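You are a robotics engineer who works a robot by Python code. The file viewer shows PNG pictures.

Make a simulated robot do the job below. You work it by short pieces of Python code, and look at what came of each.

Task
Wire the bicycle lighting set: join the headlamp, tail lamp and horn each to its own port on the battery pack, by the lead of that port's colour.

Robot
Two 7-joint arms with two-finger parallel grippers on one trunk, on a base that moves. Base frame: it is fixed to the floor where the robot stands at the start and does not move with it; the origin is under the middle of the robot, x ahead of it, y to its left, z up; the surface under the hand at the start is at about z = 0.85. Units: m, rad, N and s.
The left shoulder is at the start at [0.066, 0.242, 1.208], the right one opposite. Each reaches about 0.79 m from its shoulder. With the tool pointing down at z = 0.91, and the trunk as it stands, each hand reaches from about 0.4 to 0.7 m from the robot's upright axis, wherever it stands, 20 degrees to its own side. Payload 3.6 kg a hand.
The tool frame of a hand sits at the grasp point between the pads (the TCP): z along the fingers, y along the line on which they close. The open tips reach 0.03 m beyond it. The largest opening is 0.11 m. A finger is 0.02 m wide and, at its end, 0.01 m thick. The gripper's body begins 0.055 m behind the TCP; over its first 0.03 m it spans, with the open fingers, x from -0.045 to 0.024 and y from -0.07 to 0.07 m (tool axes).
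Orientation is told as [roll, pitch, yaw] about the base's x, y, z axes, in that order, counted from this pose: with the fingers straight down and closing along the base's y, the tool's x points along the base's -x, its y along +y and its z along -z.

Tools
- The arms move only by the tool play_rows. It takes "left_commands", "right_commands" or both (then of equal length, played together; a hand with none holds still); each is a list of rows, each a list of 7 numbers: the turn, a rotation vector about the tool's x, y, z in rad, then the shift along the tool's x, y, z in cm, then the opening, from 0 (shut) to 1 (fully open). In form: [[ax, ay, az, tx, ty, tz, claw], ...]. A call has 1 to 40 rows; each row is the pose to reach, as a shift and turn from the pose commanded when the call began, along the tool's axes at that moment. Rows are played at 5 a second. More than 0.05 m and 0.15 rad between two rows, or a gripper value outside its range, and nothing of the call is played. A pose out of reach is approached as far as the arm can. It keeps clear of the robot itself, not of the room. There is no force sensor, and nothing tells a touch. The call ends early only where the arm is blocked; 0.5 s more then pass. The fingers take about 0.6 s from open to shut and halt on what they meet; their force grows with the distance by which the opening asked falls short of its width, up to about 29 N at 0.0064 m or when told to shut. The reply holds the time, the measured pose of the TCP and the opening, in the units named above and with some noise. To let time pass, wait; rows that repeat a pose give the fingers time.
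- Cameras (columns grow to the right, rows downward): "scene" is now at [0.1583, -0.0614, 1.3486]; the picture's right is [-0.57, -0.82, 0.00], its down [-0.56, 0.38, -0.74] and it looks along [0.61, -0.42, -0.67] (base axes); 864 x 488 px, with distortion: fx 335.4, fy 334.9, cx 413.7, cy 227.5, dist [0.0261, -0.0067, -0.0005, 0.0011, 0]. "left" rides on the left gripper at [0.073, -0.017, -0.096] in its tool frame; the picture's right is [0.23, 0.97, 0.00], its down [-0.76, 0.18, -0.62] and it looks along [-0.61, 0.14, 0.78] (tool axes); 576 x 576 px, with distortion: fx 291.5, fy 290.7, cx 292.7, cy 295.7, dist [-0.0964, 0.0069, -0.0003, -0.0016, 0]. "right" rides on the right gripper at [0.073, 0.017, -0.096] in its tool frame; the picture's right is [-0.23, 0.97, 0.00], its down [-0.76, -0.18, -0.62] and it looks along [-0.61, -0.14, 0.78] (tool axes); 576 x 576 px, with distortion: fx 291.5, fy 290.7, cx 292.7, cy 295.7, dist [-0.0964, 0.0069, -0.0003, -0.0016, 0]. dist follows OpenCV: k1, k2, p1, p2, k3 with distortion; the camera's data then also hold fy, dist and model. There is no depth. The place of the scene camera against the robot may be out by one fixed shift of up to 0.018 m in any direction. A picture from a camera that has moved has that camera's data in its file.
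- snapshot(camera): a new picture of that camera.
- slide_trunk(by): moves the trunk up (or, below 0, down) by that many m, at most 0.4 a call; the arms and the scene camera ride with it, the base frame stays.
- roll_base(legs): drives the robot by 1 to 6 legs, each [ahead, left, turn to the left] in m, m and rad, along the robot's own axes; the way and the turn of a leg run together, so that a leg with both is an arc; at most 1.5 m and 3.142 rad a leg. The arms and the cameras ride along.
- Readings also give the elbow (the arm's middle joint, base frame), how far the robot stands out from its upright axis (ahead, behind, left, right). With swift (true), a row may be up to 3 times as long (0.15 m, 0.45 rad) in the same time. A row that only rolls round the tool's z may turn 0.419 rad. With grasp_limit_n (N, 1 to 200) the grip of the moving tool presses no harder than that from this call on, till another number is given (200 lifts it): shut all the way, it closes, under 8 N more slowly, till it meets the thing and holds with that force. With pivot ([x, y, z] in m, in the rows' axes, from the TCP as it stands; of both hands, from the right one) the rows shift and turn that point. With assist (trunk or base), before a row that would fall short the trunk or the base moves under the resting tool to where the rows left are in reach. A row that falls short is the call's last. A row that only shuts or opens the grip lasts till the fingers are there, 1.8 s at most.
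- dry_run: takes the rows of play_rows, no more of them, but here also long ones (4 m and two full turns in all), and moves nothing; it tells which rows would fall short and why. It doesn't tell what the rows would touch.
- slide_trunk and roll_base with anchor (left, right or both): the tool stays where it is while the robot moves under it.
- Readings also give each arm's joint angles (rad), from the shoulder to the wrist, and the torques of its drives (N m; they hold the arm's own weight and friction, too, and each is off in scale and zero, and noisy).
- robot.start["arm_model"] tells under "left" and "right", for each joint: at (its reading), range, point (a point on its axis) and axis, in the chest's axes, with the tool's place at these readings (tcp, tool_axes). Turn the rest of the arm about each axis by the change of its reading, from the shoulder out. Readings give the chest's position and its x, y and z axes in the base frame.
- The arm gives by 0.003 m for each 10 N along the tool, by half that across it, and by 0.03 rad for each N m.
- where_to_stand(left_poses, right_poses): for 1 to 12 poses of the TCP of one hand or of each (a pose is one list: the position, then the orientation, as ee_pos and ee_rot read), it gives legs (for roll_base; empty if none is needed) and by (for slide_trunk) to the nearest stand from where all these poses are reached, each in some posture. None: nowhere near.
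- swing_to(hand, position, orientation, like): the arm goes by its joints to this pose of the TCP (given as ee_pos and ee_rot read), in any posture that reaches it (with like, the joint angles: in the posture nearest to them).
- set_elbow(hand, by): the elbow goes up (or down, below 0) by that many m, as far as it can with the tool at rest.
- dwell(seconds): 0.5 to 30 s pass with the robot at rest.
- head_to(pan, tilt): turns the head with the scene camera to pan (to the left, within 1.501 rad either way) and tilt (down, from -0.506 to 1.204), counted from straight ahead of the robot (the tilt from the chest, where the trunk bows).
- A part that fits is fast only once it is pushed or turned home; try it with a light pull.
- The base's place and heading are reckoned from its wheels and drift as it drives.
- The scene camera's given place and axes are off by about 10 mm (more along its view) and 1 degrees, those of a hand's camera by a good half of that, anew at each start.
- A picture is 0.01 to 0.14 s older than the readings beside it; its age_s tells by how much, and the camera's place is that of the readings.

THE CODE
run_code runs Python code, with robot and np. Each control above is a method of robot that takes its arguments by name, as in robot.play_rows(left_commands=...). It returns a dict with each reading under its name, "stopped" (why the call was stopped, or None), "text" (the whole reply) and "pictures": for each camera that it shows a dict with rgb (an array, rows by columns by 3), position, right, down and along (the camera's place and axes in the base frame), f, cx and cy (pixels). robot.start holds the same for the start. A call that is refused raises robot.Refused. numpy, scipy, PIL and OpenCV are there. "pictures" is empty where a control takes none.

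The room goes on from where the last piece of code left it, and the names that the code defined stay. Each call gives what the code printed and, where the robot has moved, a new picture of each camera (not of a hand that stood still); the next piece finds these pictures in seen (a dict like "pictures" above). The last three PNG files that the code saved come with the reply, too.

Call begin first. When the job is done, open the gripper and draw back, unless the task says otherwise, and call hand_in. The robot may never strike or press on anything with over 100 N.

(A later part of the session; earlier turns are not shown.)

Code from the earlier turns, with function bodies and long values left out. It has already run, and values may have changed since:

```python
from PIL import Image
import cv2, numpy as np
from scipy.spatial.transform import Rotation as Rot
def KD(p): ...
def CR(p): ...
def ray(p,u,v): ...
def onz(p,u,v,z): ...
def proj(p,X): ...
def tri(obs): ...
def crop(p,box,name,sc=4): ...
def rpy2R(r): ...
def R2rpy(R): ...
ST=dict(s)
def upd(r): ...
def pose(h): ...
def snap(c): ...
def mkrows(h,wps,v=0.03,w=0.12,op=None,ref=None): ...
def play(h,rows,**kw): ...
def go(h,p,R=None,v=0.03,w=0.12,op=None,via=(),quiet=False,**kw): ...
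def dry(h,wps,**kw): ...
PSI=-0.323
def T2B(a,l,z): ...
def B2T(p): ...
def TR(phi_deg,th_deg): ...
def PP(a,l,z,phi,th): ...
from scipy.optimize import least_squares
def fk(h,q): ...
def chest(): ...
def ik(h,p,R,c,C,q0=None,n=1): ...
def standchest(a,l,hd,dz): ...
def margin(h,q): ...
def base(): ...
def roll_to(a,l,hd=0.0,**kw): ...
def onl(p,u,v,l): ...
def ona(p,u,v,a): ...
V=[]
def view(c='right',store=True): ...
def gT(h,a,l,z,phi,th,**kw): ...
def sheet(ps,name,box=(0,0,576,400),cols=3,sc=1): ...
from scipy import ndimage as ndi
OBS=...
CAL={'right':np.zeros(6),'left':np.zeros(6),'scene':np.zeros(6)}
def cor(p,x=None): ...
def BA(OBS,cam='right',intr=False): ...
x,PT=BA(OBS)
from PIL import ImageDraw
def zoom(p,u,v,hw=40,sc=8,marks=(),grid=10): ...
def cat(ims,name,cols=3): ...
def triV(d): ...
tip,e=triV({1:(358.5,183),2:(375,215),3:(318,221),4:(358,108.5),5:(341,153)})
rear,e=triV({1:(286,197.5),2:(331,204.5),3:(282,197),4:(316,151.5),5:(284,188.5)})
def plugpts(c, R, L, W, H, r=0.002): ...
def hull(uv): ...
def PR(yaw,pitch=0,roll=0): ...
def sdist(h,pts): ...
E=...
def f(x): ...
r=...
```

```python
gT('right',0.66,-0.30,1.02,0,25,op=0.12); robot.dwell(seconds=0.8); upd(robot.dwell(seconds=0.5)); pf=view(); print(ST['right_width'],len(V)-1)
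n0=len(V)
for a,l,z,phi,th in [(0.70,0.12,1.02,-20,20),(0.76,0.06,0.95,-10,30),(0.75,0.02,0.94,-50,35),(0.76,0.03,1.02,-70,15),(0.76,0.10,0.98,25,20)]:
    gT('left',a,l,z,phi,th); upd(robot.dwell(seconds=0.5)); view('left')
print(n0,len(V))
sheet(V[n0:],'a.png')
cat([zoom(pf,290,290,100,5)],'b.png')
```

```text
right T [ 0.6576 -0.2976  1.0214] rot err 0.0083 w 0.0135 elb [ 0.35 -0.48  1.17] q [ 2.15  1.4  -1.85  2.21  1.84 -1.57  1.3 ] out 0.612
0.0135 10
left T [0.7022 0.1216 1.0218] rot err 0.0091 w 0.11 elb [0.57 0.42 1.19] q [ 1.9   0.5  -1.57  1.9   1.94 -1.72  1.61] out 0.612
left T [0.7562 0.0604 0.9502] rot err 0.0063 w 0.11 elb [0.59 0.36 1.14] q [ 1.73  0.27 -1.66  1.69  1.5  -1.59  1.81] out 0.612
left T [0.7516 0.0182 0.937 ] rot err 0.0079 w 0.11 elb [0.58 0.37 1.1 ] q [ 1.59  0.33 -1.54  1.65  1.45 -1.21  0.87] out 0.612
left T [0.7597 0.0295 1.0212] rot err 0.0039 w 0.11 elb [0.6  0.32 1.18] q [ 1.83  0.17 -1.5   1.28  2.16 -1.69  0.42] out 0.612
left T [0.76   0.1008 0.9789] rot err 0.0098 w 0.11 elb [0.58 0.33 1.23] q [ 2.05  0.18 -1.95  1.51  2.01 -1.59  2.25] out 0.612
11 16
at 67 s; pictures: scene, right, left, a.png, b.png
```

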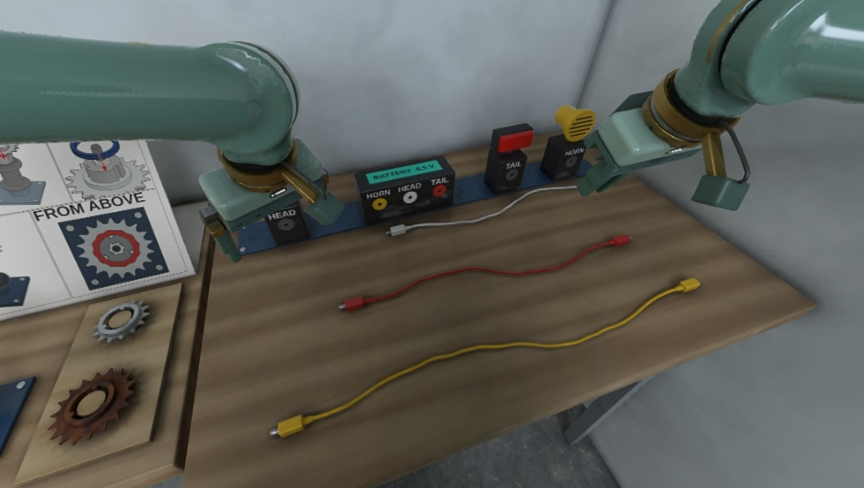

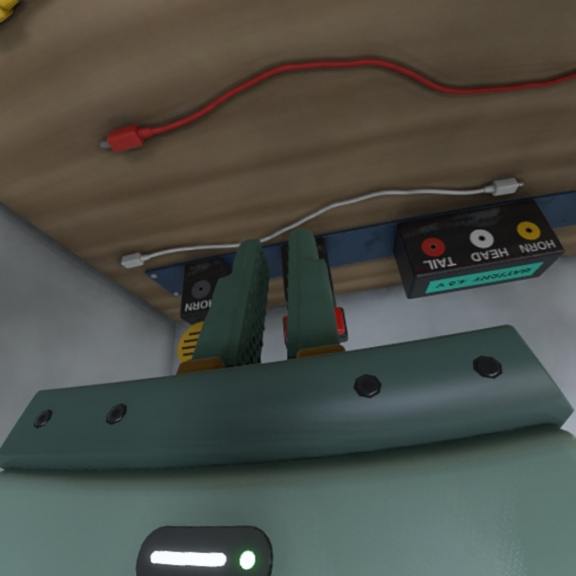

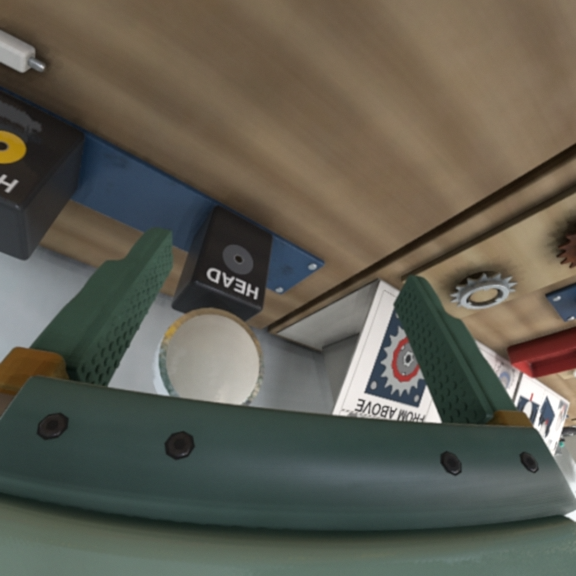

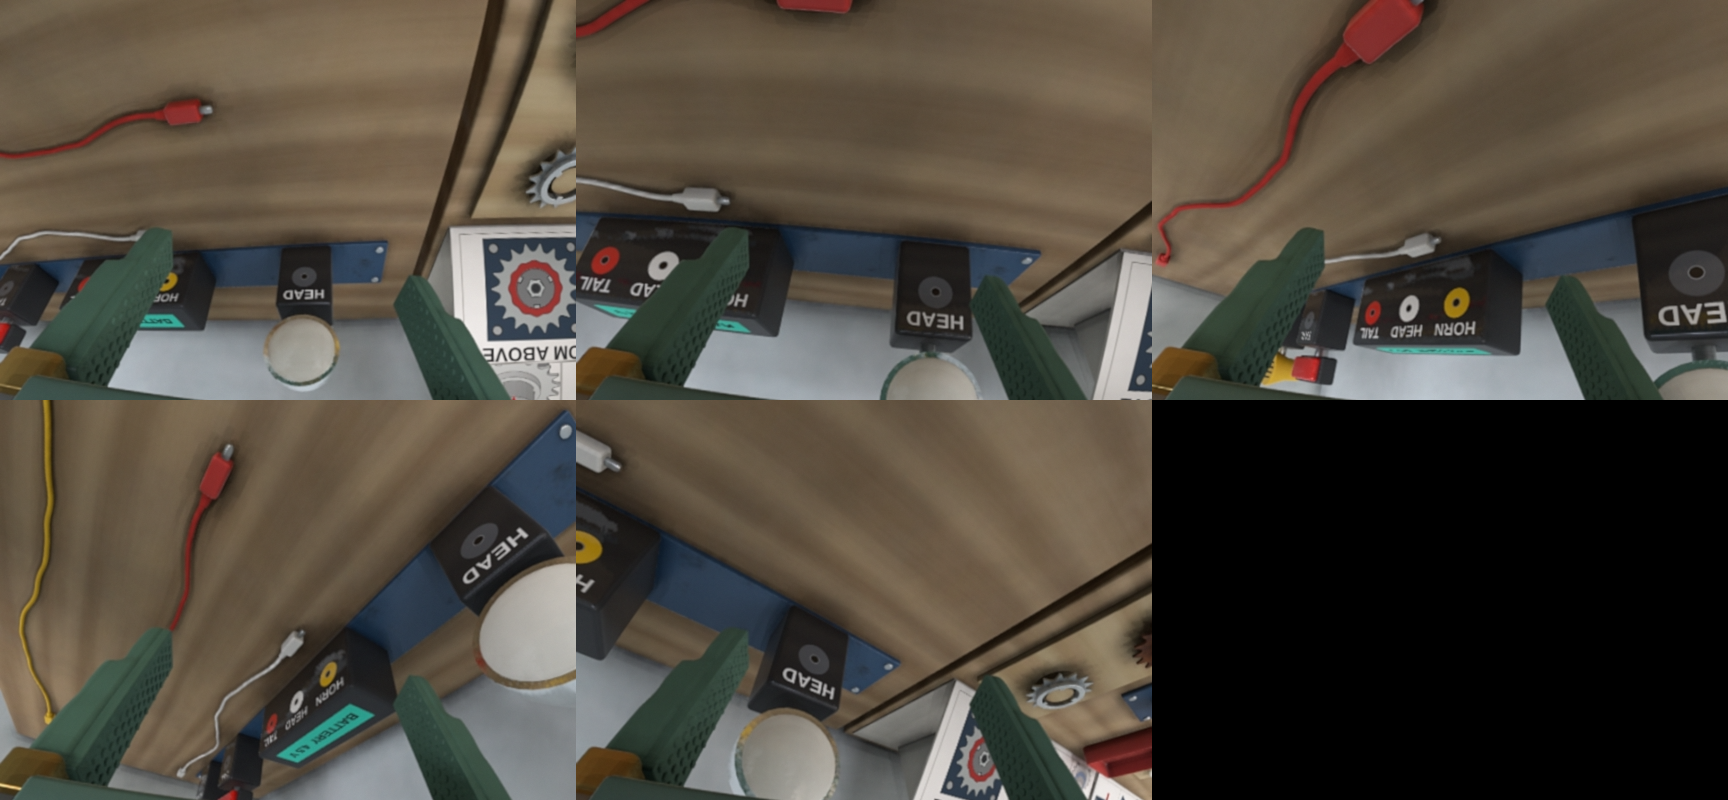

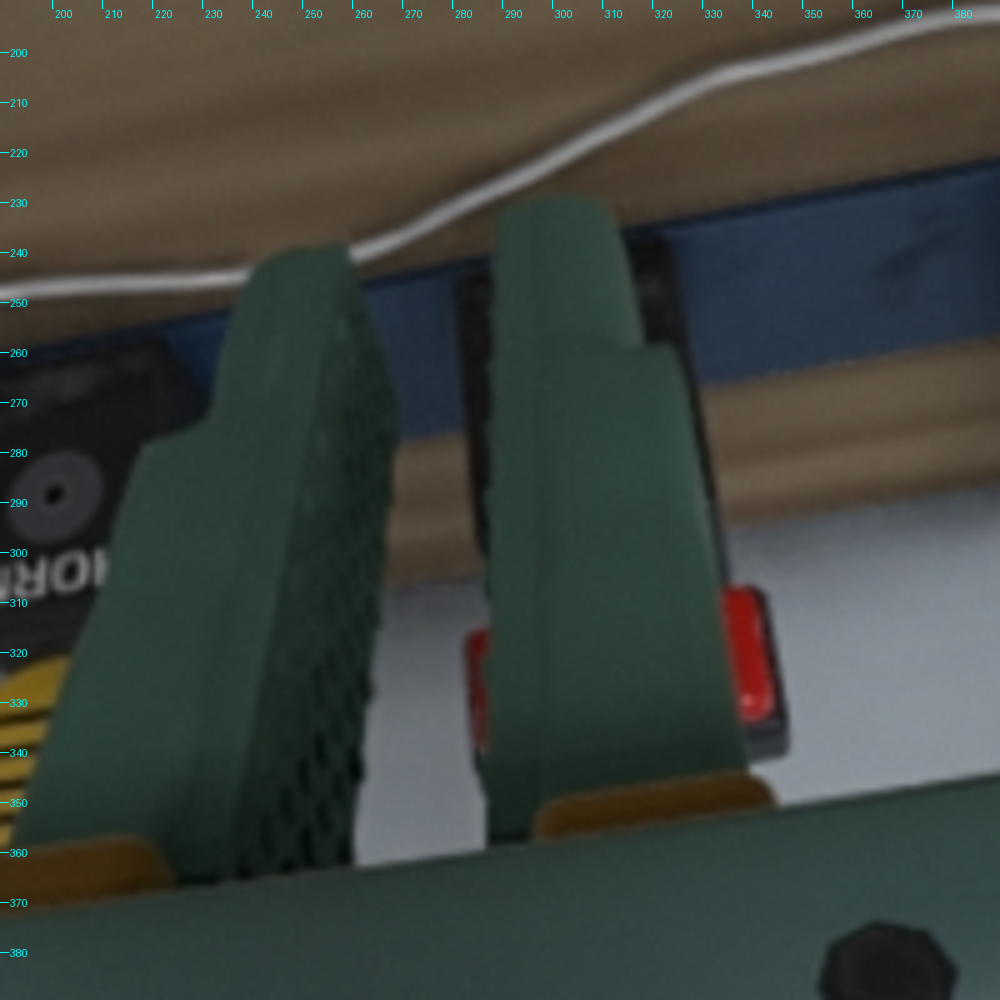

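```python
def toolray(p,u,v):
    o,d=ray(cor(p),u,v);return p['tR'].T@(o-p['tp']),p['tR'].T@d
def tool_on_y(p,u,v,y):
    o,d=toolray(p,u,v);return o+d*(y-o[1])/d[1]
print('cam in tool',toolray(pf,0,0)[0])
for uv,y in [((166,259.5),-.055),((182,288),-.055),((396,210),.055),((396,245),.055)]: print(tool_on_y(V[1],*uv,y))
for uv,y in [((258.5,238.5),-.00675),((269,271),-.00675),((289,232),.00675)]: print(tool_on_y(pf,*uv,y))
def tool_on_x(p,u,v,x):
    o,d=toolray(p,u,v);return o+d*(x-o[0])/d[0]
for uv in [(258.5,238.5),(289,232),(310,229),(324,258),(218,278),(236,360),(287,355),(338,343)]: print('x=.01',tool_on_x(pf,*uv,.01))
# ring-based refinement of port centres
NRM=lambda: T2B(1,-0.0065,0)
def refine(p,X,r0=0.0128,show=False):
    q=cor(p);ey=T2B(0.0065,1,0);ez=np.array([0,0,1.]);g=p['rgb'].astype(float)
    c=np.array(X,float)
    for it in range(3):
        ang=np.linspace(0,2*np.pi,48,endpoint=False);rr=np.linspace(r0-.0035,r0+.0035,57)
        P=c+(np.cos(ang)[:,None,None]*ey+np.sin(ang)[:,None,None]*ez)*rr[None,:,None]
        uv=proj(q,P.reshape(-1,3));I=np.stack([ndi.map_coordinates(g[...,k],[uv[:,1],uv[:,0]],order=1,mode='nearest') for k in range(3)],-1).reshape(48,57,3).sum(-1)
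        G=-ndi.gaussian_filter1d(I,3,axis=1,order=1);k=G[:,4:-4].argmax(1)+4;re=rr[k]
        A=np.c_[np.cos(ang),np.sin(ang),np.ones(48)]
        sol=least_squares(lambda x:(A@x-re)*1e3,[0,0,r0],loss='cauchy',f_scale=0.2,x_scale=1e-3).x
        c=c+sol[0]*ey+sol[1]*ez
    inl=np.mean(np.abs(A@sol-re)<0.0004)
    return c,proj(q,c),sol[2],inl
OL={11:dict(head=(304,275)),12:dict(head=(359,292),white=(87,266),red=(29,260)),13:dict(head=(544,272),yellow=(304,302),white=(257,308),red=(221,313),tail=(156,327)),14:dict(head=(478,141),yellow=(328,274),white=(297,302),red=(272,324)),15:dict(head=(238,259))}
def snapobs(i,n,uv):
    X=ona(cor(V[i]),*uv,B2T(PT[n])[0]);c,uv2,rad,inl=refine(V[i],T2B(*X));return tuple(uv2) if inl>0.5 and np.linalg.norm(uv2-np.array(uv))<2.5 else uv,rad,inl
OBS[10]=dict(red=(433,246),white=(482,238),yellow=(528,230),horn=(200.5,288))
for O in (OBS,OL):
    for i,o in O.items():
        for n,uv in list(o.items()):
            uv2,rad,inl=snapobs(i,n,uv);o[n]=uv2
def BA2(O):
    names=sorted(PT);X0=np.array([PT[n] for n in names])
    def f(x,rep=False):
        X=x[12:].reshape(-1,3);res=[]
        for i,o in O.items():
            q=cor(V[i],x[:6] if V[i]['cam']=='right' else x[6:12]);ids=[names.index(n) for n in o]
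            e=np.atleast_2d(proj(q,X[ids]))-np.array(list(o.values()));res.append(e.ravel())
            if rep: print(i,dict(zip(o,e.round(1).tolist())))
        return np.r_[np.concatenate(res),x[:12]/([.02]*3+[.01]*3+[.02]*3+[.01]*3)*.5]
    r=least_squares(f,np.r_[CAL['right'],CAL['left'],X0.ravel()],loss='soft_l1',x_scale='jac');f(r.x,True)
    print(r.x[:12],np.sqrt(np.mean(r.fun**2)));return r.x,dict(zip(names,r.x[12:].reshape(-1,3)))
x,PT2=BA2({**OBS,**OL})
for n in PT2: print(n,B2T(PT2[n]))
```

```text
cam in tool [ 0.0721  0.0194 -0.0908]
[ 0.0112 -0.055   0.0265]
[-0.0067 -0.055   0.0261]
[0.0113 0.055  0.0279]
[-0.0073  0.055   0.0289]
[ 0.0203 -0.0067  0.0149]
[ 0.0045 -0.0067  0.014 ]
[0.0233 0.0067 0.0086]
x=.01 [ 0.01   -0.0119  0.0358]
x=.01 [0.01   0.0033 0.0359]
x=.01 [0.01   0.0134 0.0345]
x=.01 [0.01   0.0177 0.0072]
x=.01 [ 0.01   -0.0269  0.0077]
x=.01 [ 0.01   -0.0118 -0.0378]
x=.01 [ 0.01    0.0035 -0.0386]
x=.01 [ 0.01    0.0179 -0.0371]
0 {'red': [0.3, 0.1], 'white': [0.5, -0.2], 'yellow': [0.8, -0.1], 'tail': [-0.8, 0.3], 'head': [0.6, -0.3]}
1 {'red': [-0.1, -0.8], 'white': [-0.2, -1.0], 'yellow': [-0.4, -1.0], 'tail': [-1.0, -0.3]}
2 {'red': [0.2, 0.1], 'white': [0.1, -0.2], 'yellow': [-0.3, -0.4], 'tail': [0.4, 0.7]}
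3 {'red': [-0.2, 0.0], 'white': [-0.0, -0.1], 'yellow': [-0.1, -0.2]}
4 {'red': [0.6, 0.1], 'white': [1.0, -0.1], 'yellow': [1.6, -0.1]}
5 {'red': [-0.4, 0.6], 'white': [-0.6, 0.9], 'yellow': [-0.7, 1.4]}
6 {'red': [-0.2, 0.4], 'white': [-0.1, 0.3], 'yellow': [-0.4, 0.3], 'head': [-1.2, 0.5], 'horn': [-0.1, 0.4]}
7 {'tail': [1.4, -0.9], 'red': [-0.1, -0.7]}
8 {'horn': [-0.3, -0.3], 'tail': [-0.5, 0.5]}
9 {'horn': [-0.3, 0.4], 'tail': [-0.0, 0.3], 'red': [-1.0, 0.5], 'white': [-1.0, 0.3]}
10 {'red': [1.1, -0.2], 'white': [1.2, -0.3], 'yellow': [1.0, -0.3], 'horn': [1.3, -0.4]}
11 {'head': [0.2, 1.4]}
12 {'head': [0.0, 0.1], 'white': [-0.2, 0.0], 'red': [-0.2, 0.1]}
13 {'head': [-0.2, -0.4], 'yellow': [-0.0, 0.2], 'white': [-0.2, 0.2], 'red': [-0.1, 0.4], 'tail': [0.3, -6.4]}
14 {'head': [-0.0, -0.1], 'yellow': [0.3, 0.0], 'white': [0.3, 0.2], 'red': [-0.4, -0.5]}
15 {'head': [0.4, -0.1]}
[-0.0102  0.0066 -0.0037  0.0055 -0.0005  0.0027  0.0072 -0.0025  0.0171  0.0001 -0.0077  0.0072] 0.8003338032024592
head [0.8426 0.1051 0.8996]
horn [ 0.8403 -0.4351  0.8996]
red [ 0.8421 -0.1604  0.8995]
tail [ 0.8406 -0.3054  0.9   ]
white [ 0.8421 -0.1053  0.8995]
yellow [ 0.8425 -0.0501  0.8994]
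at 67 s; pictures: none, as the robot has not moved
```

```python
for i,p in enumerate(V):
    print(i,p['cam'],p['tR'].T@(p['position']-p['tp']),p['tR'].T@p['along'],p['tR'].T@p['right'])
for k in range(4):
    r=upd(robot.dwell(seconds=0.5)); p=view('right',False)
    print(r['right_ee_pos'],r['right_ee_rot'],p['position'],p['tR'].T@(p['position']-p['tp']),p['tR'].T@p['along'])
print(robot.snapshot(camera='right')['text'], robot.snapshot(camera='right')['taken'])
```

```text
0 right [ 0.073   0.0169 -0.0948] [-0.6073 -0.1382  0.7824] [-0.2259  0.9741 -0.0033]
1 right [ 0.0729  0.0158 -0.0963] [-0.6077 -0.1391  0.7819] [-0.2265  0.974  -0.0028]
2 right [ 0.0742  0.0164 -0.0967] [-0.6067 -0.144   0.7818] [-0.2287  0.9735  0.0018]
3 right [ 0.0745  0.0172 -0.0956] [-0.6085 -0.143   0.7806] [-0.2286  0.9735  0.    ]
4 right [ 0.0716  0.0157 -0.0941] [-0.6056 -0.1379  0.7837] [-0.2219  0.9751  0.0001]
5 right [ 0.0733  0.0181 -0.0969] [-0.6051 -0.1409  0.7835] [-0.2273  0.9738 -0.0005]
6 right [ 0.0742  0.0179 -0.0962] [-0.6061 -0.1447  0.7821] [-0.2284  0.9736  0.0032]
7 right [ 0.0746  0.0162 -0.0968] [-0.6071 -0.1396  0.7823] [-0.227   0.9739 -0.0023]
8 right [ 0.0721  0.0168 -0.095 ] [-0.6081 -0.1427  0.781 ] [-0.2275  0.9739  0.0007]
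9 right [ 0.0751  0.0163 -0.0944] [-0.6075 -0.1421  0.7814] [-0.2278  0.9737 -0.    ]
10 right [ 0.0747  0.0137 -0.0943] [-0.6064 -0.1424  0.7823] [-0.2288  0.9734 -0.0001]
11 left [ 0.0732 -0.0164 -0.0959] [-0.6061  0.1414  0.7829] [ 0.2268  0.9739 -0.0003]
12 left [ 0.0723 -0.0165 -0.0959] [-0.6076  0.1441  0.781 ] [ 0.2267  0.9739 -0.0032]
13 left [ 0.0718 -0.0159 -0.0969] [-0.6071  0.1423  0.7819] [ 0.2264  0.9741 -0.0015]
14 left [ 0.0727 -0.0166 -0.0954] [-0.6085  0.1426  0.7806] [0.2294 0.9733 0.0009]
15 left [ 0.0707 -0.0167 -0.0959] [-0.607   0.1402  0.7822] [0.2268 0.974  0.0014]
[0.5285, -0.4928, 1.0196] [-0.005, -0.437, -0.321] [ 0.4317 -0.444   1.0746] [ 0.0739  0.0153 -0.0953] [-0.607  -0.1432  0.7817]
[0.5285, -0.4928, 1.0196] [-0.005, -0.437, -0.321] [ 0.4317 -0.444   1.0746] [ 0.0739  0.0153 -0.0953] [-0.607  -0.1432  0.7817]
[0.5285, -0.4928, 1.0196] [-0.005, -0.437, -0.321] [ 0.4317 -0.444   1.0746] [ 0.0739  0.0153 -0.0953] [-0.607  -0.1432  0.7817]
[0.5285, -0.4928, 1.0196] [-0.005, -0.437, -0.321] [ 0.4317 -0.444   1.0746] [ 0.0739  0.0153 -0.0953] [-0.607  -0.1432  0.7817]
taken
at 69 s; pictures: scene
```

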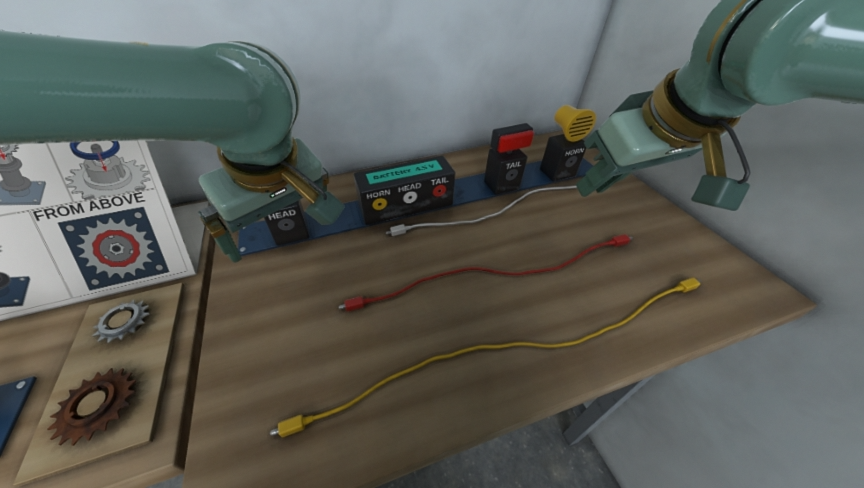

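```python
def ortho(C):
    U,_,Vt=np.linalg.svd(C);return U@Vt
MNT={}
allv=[p for p in V]
ms=np.array([(p['tR'].T@(p['position']-p['tp']))*[1,1 if p['cam']=='right' else -1,1] for p in V]);print(ms.mean(0),ms.std(0))
al=np.array([(p['tR'].T@p['along'])*[1,1 if p['cam']=='right' else -1,1] for p in V]).mean(0);al/=np.linalg.norm(al);print(al)
for h,sg in(('right',1),('left',-1)):
    a=al*[1,sg,1];rt=np.cross(a,[0,0,1.]);rt/=np.linalg.norm(rt);rt*=np.sign(rt[1]);dn=np.cross(a,rt)
    MNT[h]=(np.array([0.0732,0.0168*sg,-0.0958]),np.stack([rt,dn,a],1));print(MNT[h])
def toolof(p):
    m,M=MNT[p['cam']];R=ortho(CR(p))@M.T;return p['position']-R@m,R
for p in V: p['tp'],p['tR']=toolof(p)
def view(c='right',store=True):
    r=robot.snapshot(camera=c); p=dict(r['pictures'][c]); p['cam']=c
    if c!='scene': p['tp'],p['tR']=toolof(p)
    if store: V.append(p)
    return p
def pose(h):
    p=view(h,False);return p['tp'],p['tR']
CAL['right']=x[:6];CAL['left']=x[6:12];PT=PT2
print('cam in tool',toolray(pf,0,0)[0])
for uv,y in [((166,259.5),-.055),((182,288),-.055),((396,210),.055),((396,245),.055)]: print(tool_on_y(V[1],*uv,y))
for uv in [(258.5,238.5),(289,232),(310,229),(324,258),(218,278),(236,360),(287,355),(338,343)]: print('x=.01',tool_on_x(pf,*uv,.01))
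print(tool_on_y(pf,269,271,-.0068))
```

```text
[ 0.0732  0.0164 -0.0957] [0.0012 0.001  0.0009]
[-0.607  -0.1416  0.782 ]
(array([ 0.0732,  0.0168, -0.0958]), array([[-0.2271, -0.7615, -0.607 ],
       [ 0.9739, -0.1776, -0.1416],
       [ 0.    , -0.6233,  0.782 ]]))
(array([ 0.0732, -0.0168, -0.0958]), array([[ 0.2271, -0.7615, -0.607 ],
       [ 0.9739,  0.1776,  0.1416],
       [-0.    , -0.6233,  0.782 ]]))
cam in tool [ 0.0707  0.0218 -0.0933]
[ 0.0113 -0.055   0.0271]
[-0.0067 -0.055   0.0269]
[0.013  0.055  0.0257]
[-0.0052  0.055   0.0265]
x=.01 [ 0.01   -0.0081  0.0307]
x=.01 [0.01   0.0067 0.0309]
x=.01 [0.01   0.0167 0.0296]
x=.01 [0.01   0.0208 0.0028]
x=.01 [ 0.01   -0.0228  0.0031]
x=.01 [ 0.01   -0.0082 -0.0413]
x=.01 [ 0.01    0.0067 -0.0421]
x=.01 [ 0.01    0.0208 -0.0406]
[-0.0051 -0.0068  0.0245]
at 69 s; pictures: none, as the robot has not moved
```

```python
def TRR(phi,th,rho): 
    return Rot.from_euler('z',PSI).as_matrix()@Rot.from_euler('y',-np.radians(rho)).as_matrix()@rpy2R([0,-np.radians(th),np.radians(phi)])
TIP=np.array([0,0,0.03])
def state(h,pt=TIP):
    pp,RR=pose(h);e=R2rpy(RR)
    print(h,'pt T',B2T(pp+RR@pt),'roll,tilt,phi',np.degrees([e[0],-e[1],e[2]-PSI]).round(1),'w',ST[h+'_width'],'elb',B2T(ST[h+'_elbow']).round(2),'q',np.round(ST[h+'_joint angles'],2),'out',ST['stands out'][3])
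def gP(h,T,R,pt=TIP,via=(),settle=True,**kw):
    tgt=T2B(*T)-R@pt
    r=go(h,tgt,R,quiet=True,via=[(T2B(*t)-Rv@pt,Rv) for t,Rv in via],**kw)
    if 'short' in r['text']: print(r['text'][:300])
    state(h,pt);return r
gT('left',0.68,0.20,1.0,-60,30)
Rg=TRR(90,0,10)
dry('right',[(T2B(0.80,-0.0724,0.96)-Rg@TIP,Rg),(T2B(0.8135,-0.0724,0.855)-Rg@TIP,Rg)])
gP('right',(0.797,-0.0724,0.95),Rg,op=0.2)
p=view()
wl=T2B(0.8135,-0.0724,0.8565)
def plugmarks(p,c,R,L=0.026,W=0.013,H=0.013):
    q=cor(p);return [hull(proj(q,plugpts(c,R,L,W,H,0.0015))),proj(q,c+R@[L/2+0.010,0,0])]
uv=proj(cor(p),wl);cat([zoom(p,*uv,50,6,plugmarks(p,wl,PR(PSI+np.pi/2)))],'a.png')
```

```text
left T [0.6776 0.1983 1.0008] rot err 0.0024 w 0.11 elb [0.49 0.54 1.17] q [ 1.84  0.94 -1.63  2.11  1.89 -1.22  0.49] out 0.612
every row is in reach
right pt T [ 0.7968 -0.0701  0.951 ] roll,tilt,phi [-9.8  0.4 90.1] w 0.0219 elb [ 0.57 -0.29  1.19] q [ 1.91  0.44 -1.76  1.41  2.09 -1.64 -0.11] out 0.419
at 76 s; pictures: scene, right, left, a.png
```

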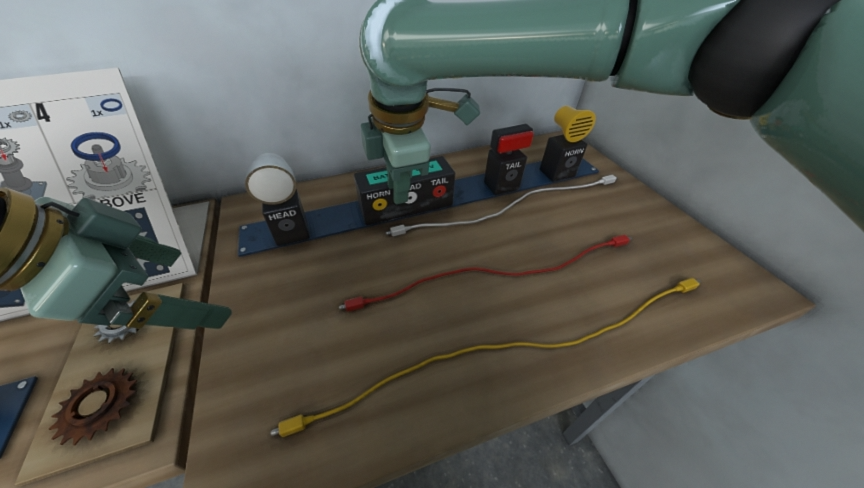

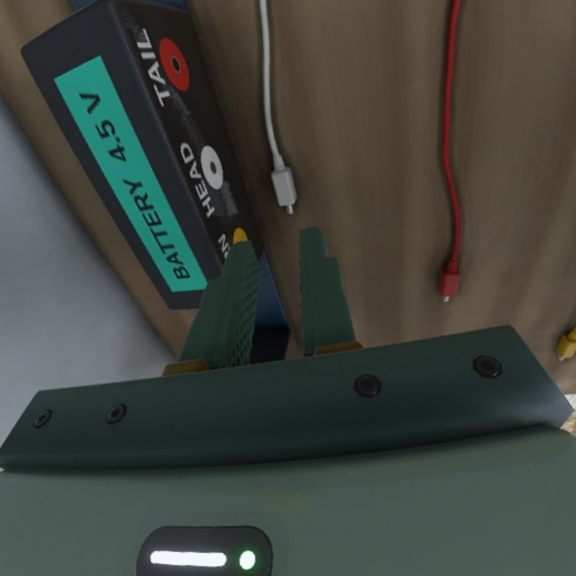

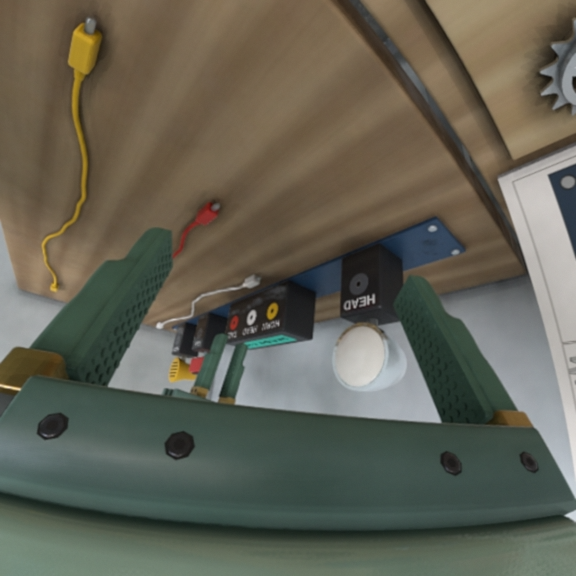

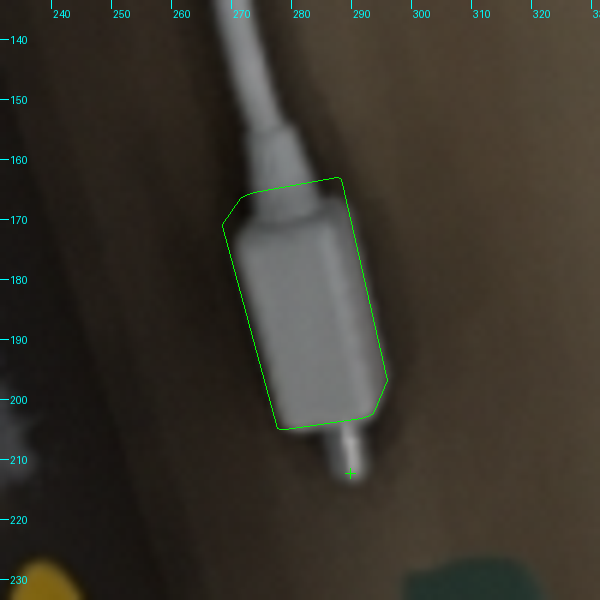

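```python
gP('right',(0.8085,-0.072,0.885),Rg,v=0.02)
p=view();uv=proj(cor(p),wl);z1=zoom(p,*uv,60,5,plugmarks(p,wl,PR(PSI+np.pi/2),.024,.012,.012))
gP('right',(0.8115,-0.072,0.867),Rg,v=0.008)
p=view();uv=proj(cor(p),wl);z2=zoom(p,*uv,60,5,plugmarks(p,wl,PR(PSI+np.pi/2),.024,.012,.012))
pl=view('left');z3=zoom(pl,250,310,60,5)
cat([z1,z2,z3],'a.png')
```

```text
right pt T [ 0.8095 -0.0727  0.8858] roll,tilt,phi [-10.2  -0.1  90. ] w 0.0219 elb [ 0.57 -0.28  1.15] q [ 1.77  0.41 -1.77  1.34  1.94 -1.54 -0.17] out 0.411
right pt T [ 0.8123 -0.073   0.8649] roll,tilt,phi [-10.2  -0.1  90. ] w 0.0219 elb [ 0.58 -0.27  1.14] q [ 1.73  0.39 -1.77  1.31  1.9  -1.5  -0.19] out 0.408
at 78 s; pictures: scene, right, a.png
```

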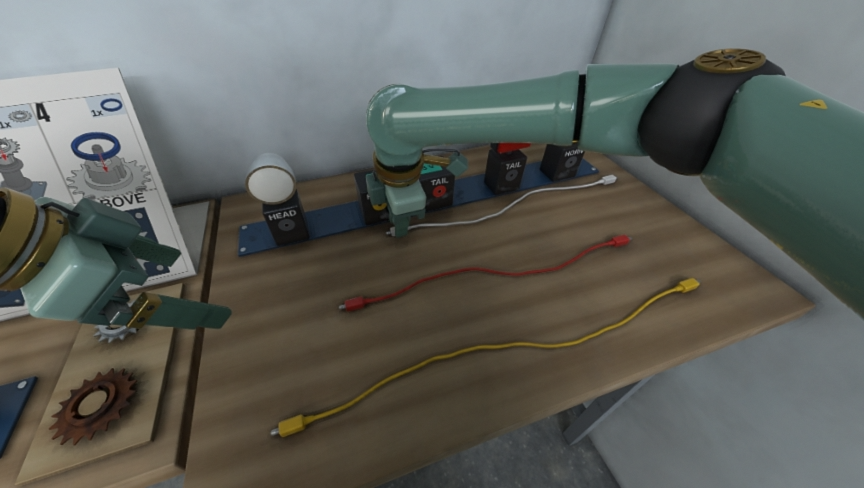

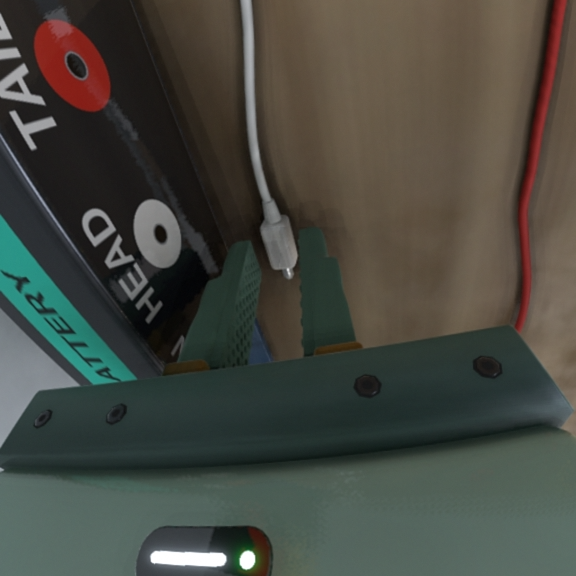

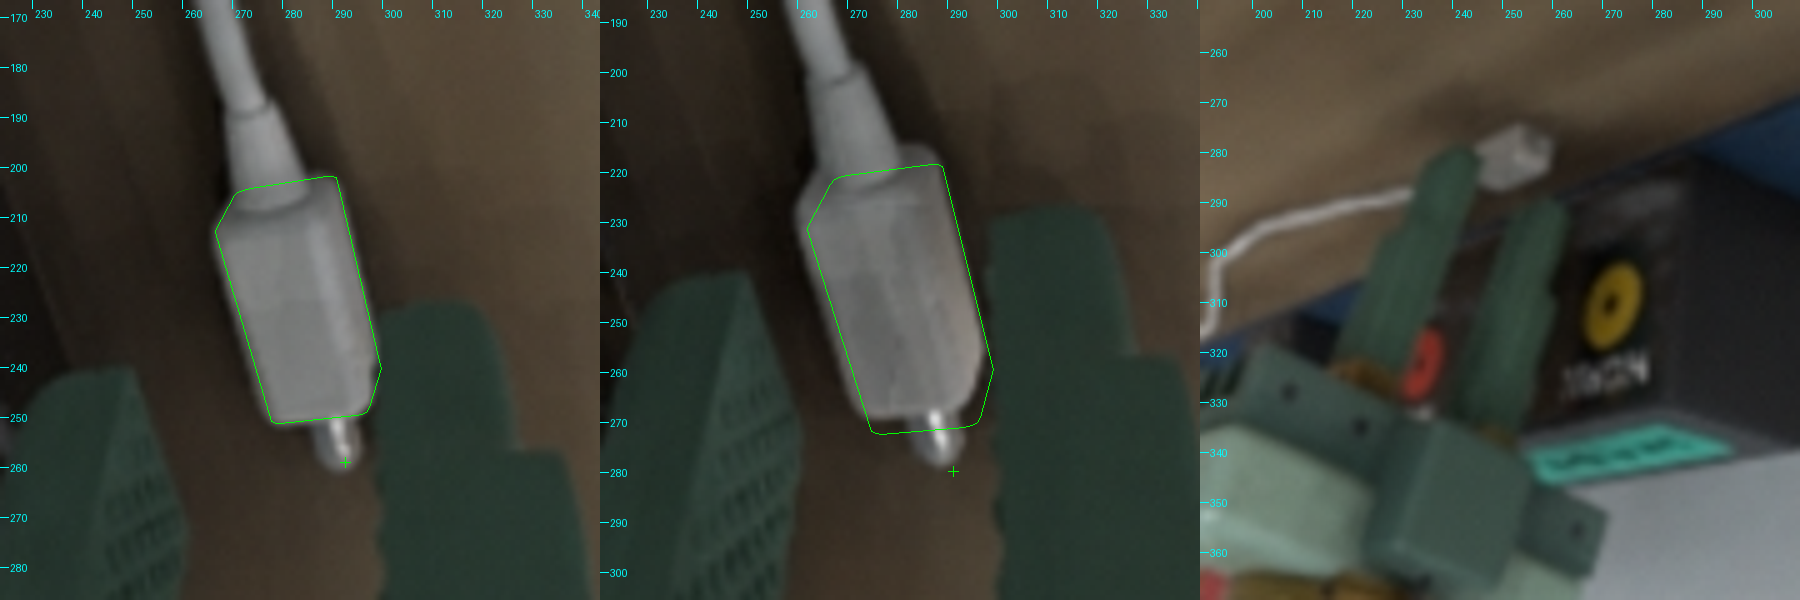

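```python
def fkpose(h):
    p,R,_=fk(h,ST[h+'_joint angles']);c,C=chest();return c+C@p,C@R
zs=[]
for k in range(2):
    upd(robot.dwell(seconds=1.0));p=view(store=False)
    print('cam',B2T(p['tp']+p['tR']@TIP),'ee',B2T(np.array(ST['right_ee_pos'])+rpy2R(ST['right_ee_rot'])@TIP),'fk',B2T(fkpose('right')[0]+fkpose('right')[1]@TIP),p['age_s'],ST['right_joint angles'],ST['chest position'])
    uv=proj(cor(p),wl);zs.append(zoom(p,*uv,60,5,plugmarks(p,wl,PR(PSI+np.pi/2),.024,.012,.012)))
cat(zs,'a.png')
```

```text
cam [ 0.8123 -0.0733  0.865 ] ee [ 0.8124 -0.0726  0.8662] fk [ 0.8118 -0.0716  0.8663] 0.047 [1.733, 0.396, -1.768, 1.316, 1.895, -1.501, -0.19] [0.2679, -0.0234, 1.1535]
cam [ 0.8123 -0.0733  0.865 ] ee [ 0.8124 -0.0726  0.8662] fk [ 0.8118 -0.0716  0.8663] 0.015 [1.733, 0.396, -1.768, 1.316, 1.895, -1.501, -0.19] [0.2679, -0.0234, 1.1535]
at 80 s; pictures: scene, a.png
```

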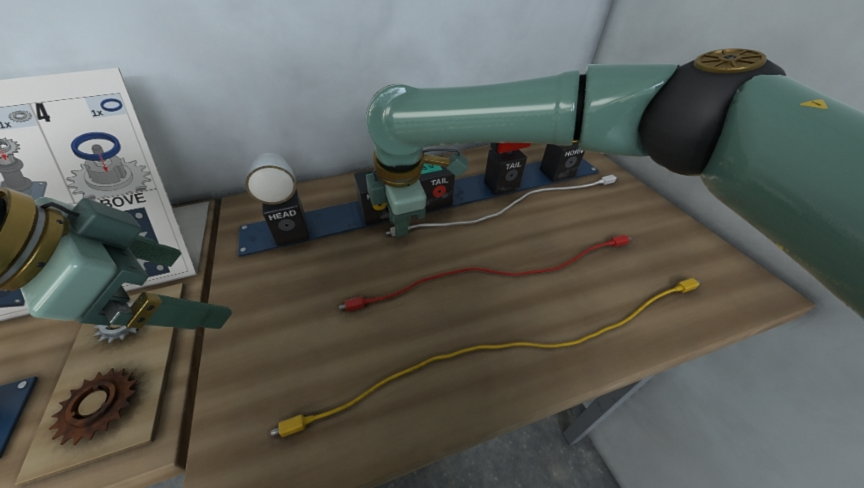

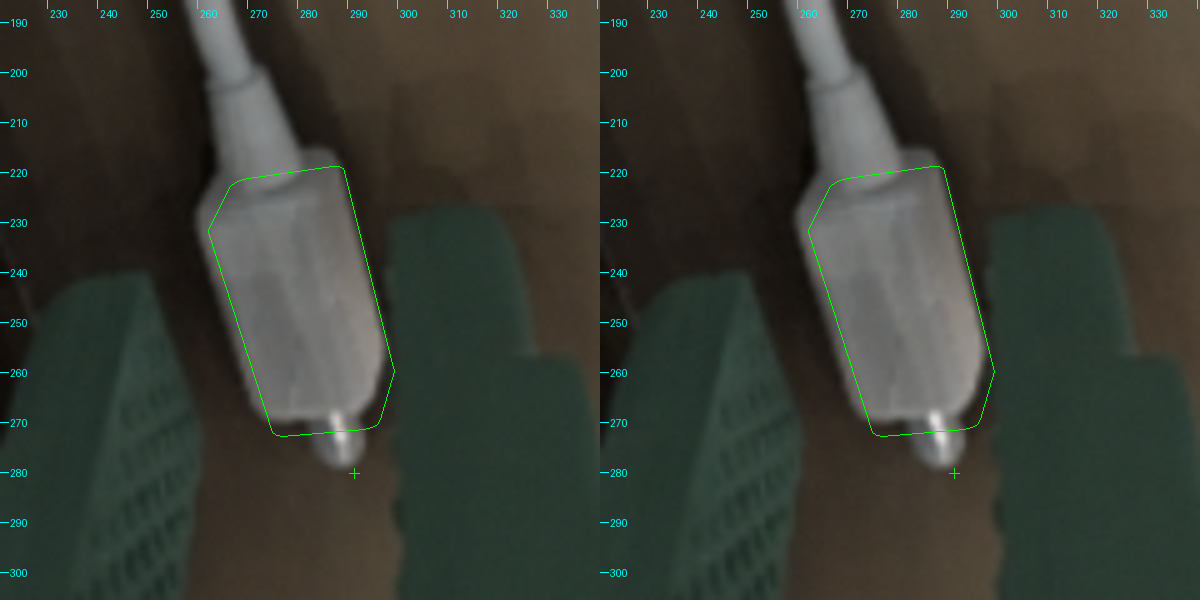

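```python
def Rmix(Ra,Rb,t): return Ra@Rot.from_rotvec(t*Rot.from_matrix(Ra.T@Rb).as_rotvec()).as_matrix()
def meas(h):
    p=view(h,False);pe,Re=np.array(ST[h+'_ee_pos']),rpy2R(ST[h+'_ee_rot'])
    return (p['tp']+pe)/2,Rmix(p['tR'],Re,.5)
CMD={h:meas(h) for h in('left','right')}
def pose(h): return CMD[h]
def sync(h,g=1.0):
    pm,Rm=meas(h);pc,Rc=CMD[h];CMD[h]=(pc+g*(pm-pc),Rmix(Rc,Rm,g));return pm,Rm
LAST={}
def go(h,p,R=None,v=0.03,w=0.12,op=None,via=(),g=None,quiet=True,hold=0,**kw):
    p0,Ra=CMD[h];R=Ra if R is None else R;p=np.array(p,float)
    rows=mkrows(h,list(via)+[(p,R)],v,w,op,ref=CMD[h]);rows+=[rows[-1]]*hold
    assert len(rows)<=40,len(rows)
    r=play(h,rows,**kw);CMD[h]=(p,R)
    if g is None: g=0.6 if np.linalg.norm(p-p0)>0.04 else 0.0
    bad=r.get('stopped') or 'short' in r['text']
    if bad: print('!!',r['text'][:400]);g=1.0
    LAST[h]=sync(h,g);LAST[h+'tgt']=(p,R);return r
def state(h,pt=TIP):
    pp,RR=LAST[h];e=R2rpy(RR);pt_,Rt=LAST[h+'tgt']
    print(h,'T',B2T(pp+RR@pt),'meas-tgt mm',(B2T(pp+RR@pt-pt_-Rt@pt)*1e3).round(1),'rtp',np.degrees([e[0],-e[1],e[2]-PSI]).round(1),'w',ST[h+'_width'],'elb',B2T(ST[h+'_elbow']).round(2),'q',np.round(ST[h+'_joint angles'],2),'out',ST['stands out'][3])
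def gT(h,a,l,z,phi,th,**kw): return gP(h,(a,l,z),TR(phi,th),pt=np.zeros(3),**kw)
def rel(h,dT,pt=TIP,g=0.0,**kw):
    r=go(h,CMD[h][0]+T2B(*dT),g=g,**kw);state(h,pt);return r
def grip(h,o,n=1,**kw):
    r=play(h,[[0,0,0,0,0,0,float(o)]]*n,**kw);print('width',ST[h+'_width']);return r
def tipT(h,pt=TIP): return B2T(CMD[h][0]+CMD[h][1]@pt)
print(tipT('right'))
rel('right',(0.0015,0,-0.0108),v=0.005)
p1=view()
grip('right',0.0,grasp_limit_n=15)
p2=view()
cat([zoom(p1,280,255,60,5),zoom(p2,280,255,60,5),zoom(view('left'),250,300,60,5)],'a.png')
```

```text
[ 0.8124 -0.073   0.8656]
right T [ 0.8141 -0.0732  0.8552] meas-tgt mm [ 0.2 -0.3  0.5] rtp [-10.2  -0.1  90. ] w 0.0219 elb [ 0.58 -0.27  1.13] q [ 1.71  0.39 -1.77  1.3   1.88 -1.48 -0.21] out 0.406
width 0.0127
at 82 s; pictures: scene, right, a.png
```

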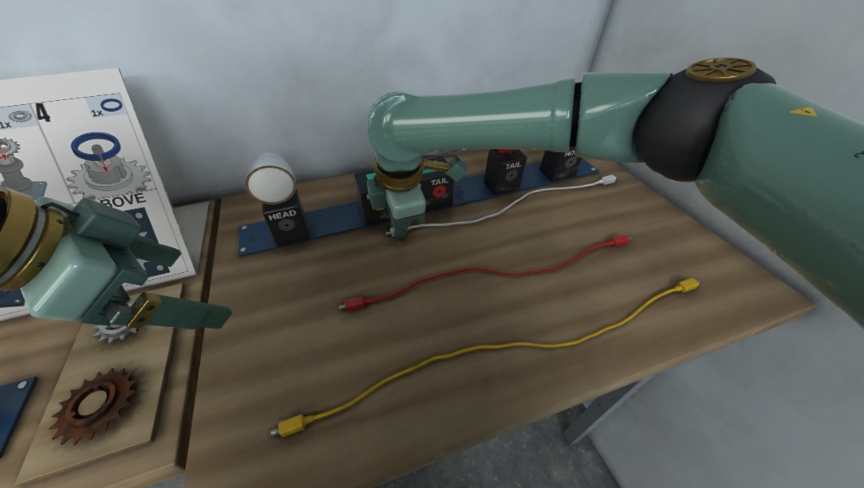

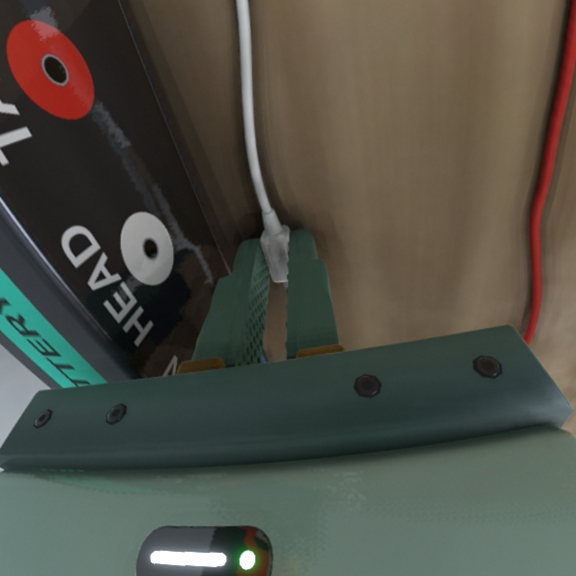

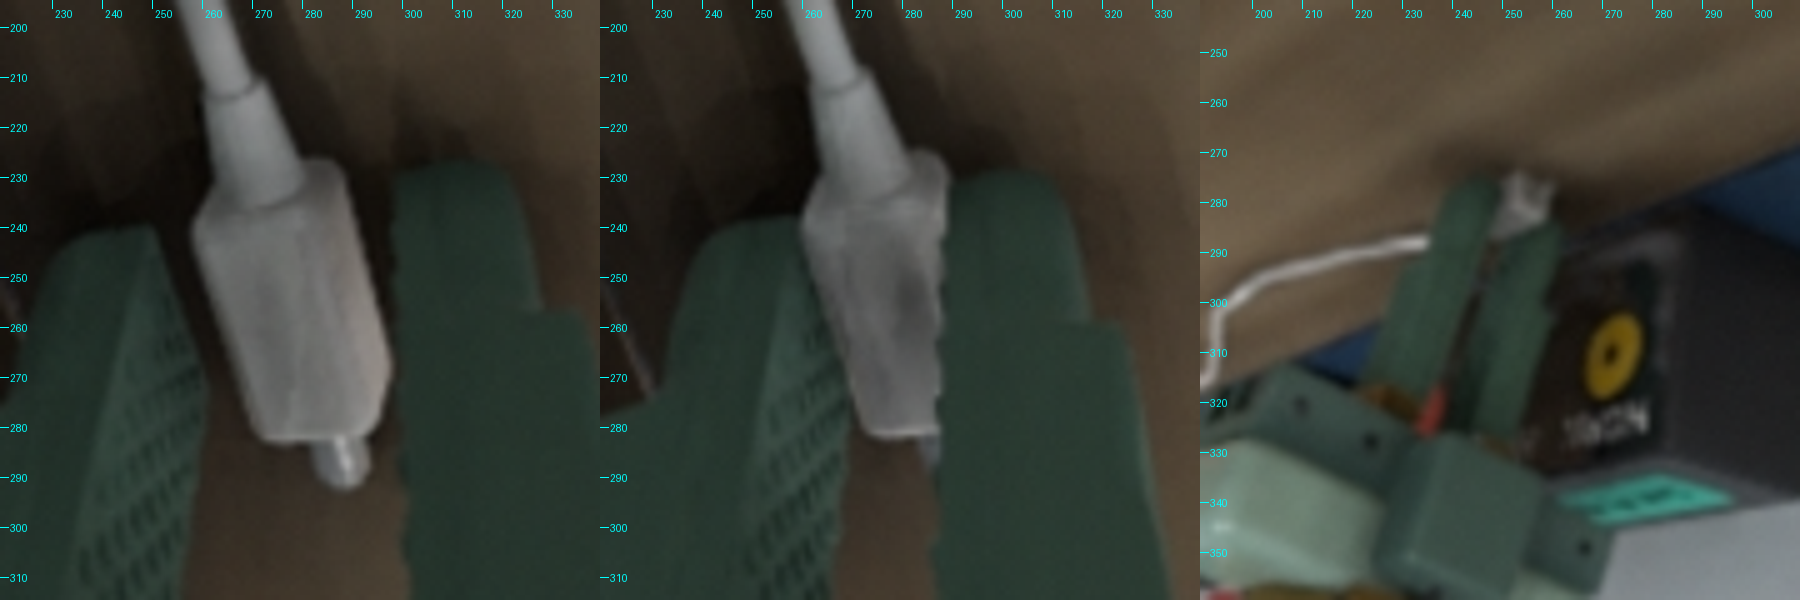

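```python
gT('left',0.56,0.38,1.12,-50,20)
grip('right',0.0,grasp_limit_n=200)
gP('right',(0.79,-0.06,0.885),Rg,via=[((0.8105,-0.073,0.87),Rg)],v=0.012)
gP('right',(0.73,0.04,0.95),Rg,v=0.02)
```

```text
left T [0.5603 0.3826 1.1202] meas-tgt mm [0.3 2.6 0.2] rtp [  0.   20.2 -50.3] w 0.11 elb [0.33 0.62 1.18] q [ 2.23  1.51 -1.49  2.27  2.64 -1.98  0.64] out 0.406
width 0.0121
right T [ 0.789  -0.0615  0.8857] meas-tgt mm [-1.  -1.5  0.7] rtp [-9.6  0.  89.9] w 0.0121 elb [ 0.57 -0.28  1.15] q [ 1.78  0.42 -1.77  1.43  1.93 -1.55 -0.09] out 0.413
right T [0.7314 0.0406 0.9516] meas-tgt mm [1.4 0.6 1.6] rtp [-9.7 -0.  89.9] w 0.0121 elb [ 0.58 -0.22  1.21] q [ 1.96  0.22 -1.78  1.55  2.11 -1.63  0.22] out 0.347
at 88 s; pictures: scene, right, left
```

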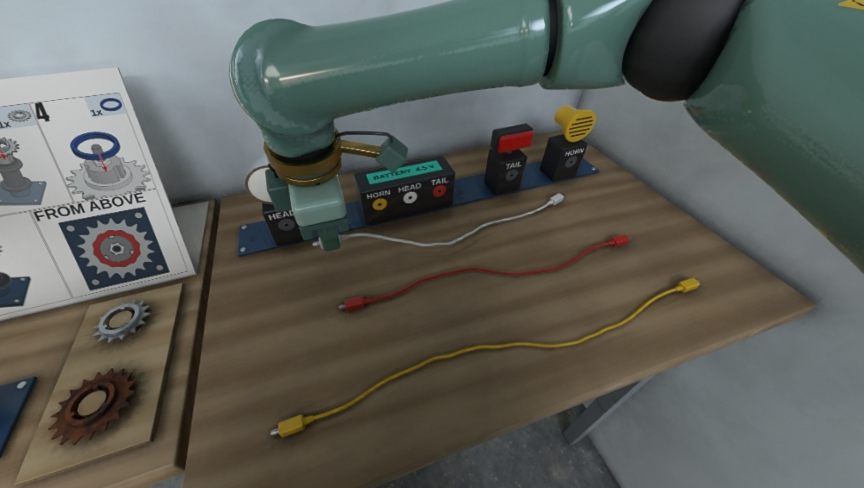

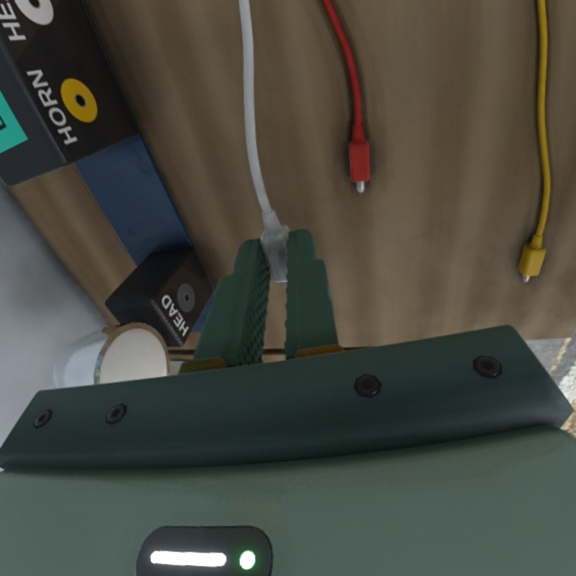

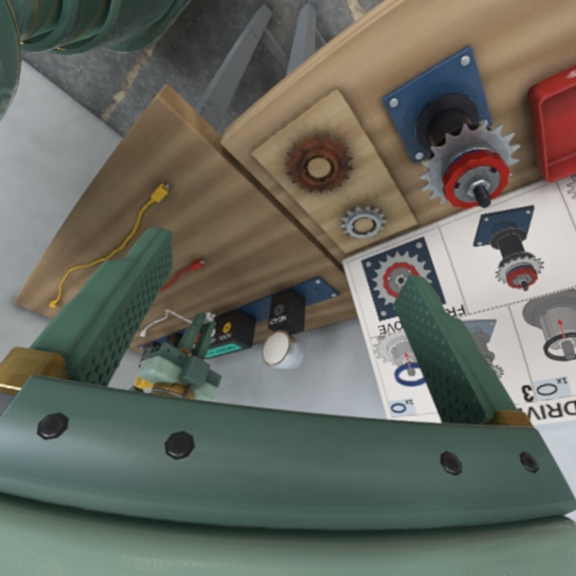

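```python
pr=view();ps=view('scene')
KP=dict(rL=onz(cor(pr),359,159,.857),yL=onz(cor(pr),532,259,.857),rR=onz(cor(V[10]),124,139,.857))
for n in KP: print(n,B2T(KP[n]))
print(B2T(onz(cor(V[14]),216,74,.857)),B2T(onz(cor(V[11]),183,111,.857)))
so={'head':(286,225),'yellow':(379.5,204),'white':(409.5,197.5),'red':(439.5,191),'tail':(512,174),'horn':(571,161.5),'rL':(353,303),'yL':(290,427),'rR':(621,241)}
XX=np.array([{**PT,**KP}[n] for n in so]);UU=np.array(list(so.values()))
r=least_squares(lambda x:np.r_[(proj(cor(ps,x),XX)-UU).ravel(),x/([.02]*3+[.015]*3)],np.zeros(6),x_scale=.01);print(r.x,r.fun.round(1))
CAL['scene']=r.x
def sT(p,u,v,z=.856): return B2T(onz(cor(p),u,v,z))
print('wR',sT(ps,556,200),'yR',sT(ps,690,285),'white',[sT(ps,*uv,.853) for uv in[(520,216),(480,228),(440,245)]],'red',[sT(ps,*uv,.853) for uv in[(420,283),(470,269),(530,274),(580,255)]],'corner',sT(ps,818,309,.85),sT(ps,187,467,.85))
```

```text
rL [0.6907 0.0277 0.857 ]
yL [0.5586 0.1236 0.857 ]
rR [ 0.6655 -0.4167  0.857 ]
[0.6887 0.0321 0.857 ] [0.6874 0.0315 0.857 ]
[-0.0214 -0.0037  0.0175 -0.0013  0.0051  0.0241] [-1.8 -0.1 -1.1  0.3 -0.3  0.  -0.7 -0.  -0.1  1.   0.7  0.4  1.1  0.1  0.7 -1.   0.9  0.1 -1.1 -0.2  0.9 -0.1  0.3  1.6]
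wR [ 0.7929 -0.3811  0.856 ] yR [ 0.5634 -0.4445  0.856 ] white [array([ 0.7785, -0.296 ,  0.853 ]), array([ 0.7741, -0.2135,  0.853 ]), array([ 0.7592, -0.1318,  0.853 ])] red [array([ 0.696 , -0.0741,  0.853 ]), array([ 0.6959, -0.1573,  0.853 ]), array([ 0.6571, -0.24  ,  0.853 ]), array([ 0.6647, -0.3365,  0.853 ])] corner [ 0.48   -0.5776  0.85  ] [0.5575 0.229  0.85  ]
at 88 s; pictures: none, as the robot has not moved
```

```python
dry('right',[(T2B(0.67,0.16,1.0)-Rg@TIP,Rg)])
dry('right',[(T2B(0.75,0.12,0.855)-TR(60,30)@TIP,TR(60,30)),(T2B(0.825,0.105,0.90)-TR(0,30)@TIP,TR(0,30))])
gP('right',(0.675,0.13,1.0),Rg,v=0.02)
ps=view('scene')
```

```text
every row is in reach
every row is in reach
right T [0.6739 0.13   0.9992] meas-tgt mm [-1.1 -0.  -0.8] rtp [-10.  -0.  90.] w 0.0121 elb [ 0.57 -0.15  1.25] q [ 2.09 -0.01 -1.75  1.51  2.26 -1.69  0.42] out 0.302
at 90 s; pictures: scene, right
```

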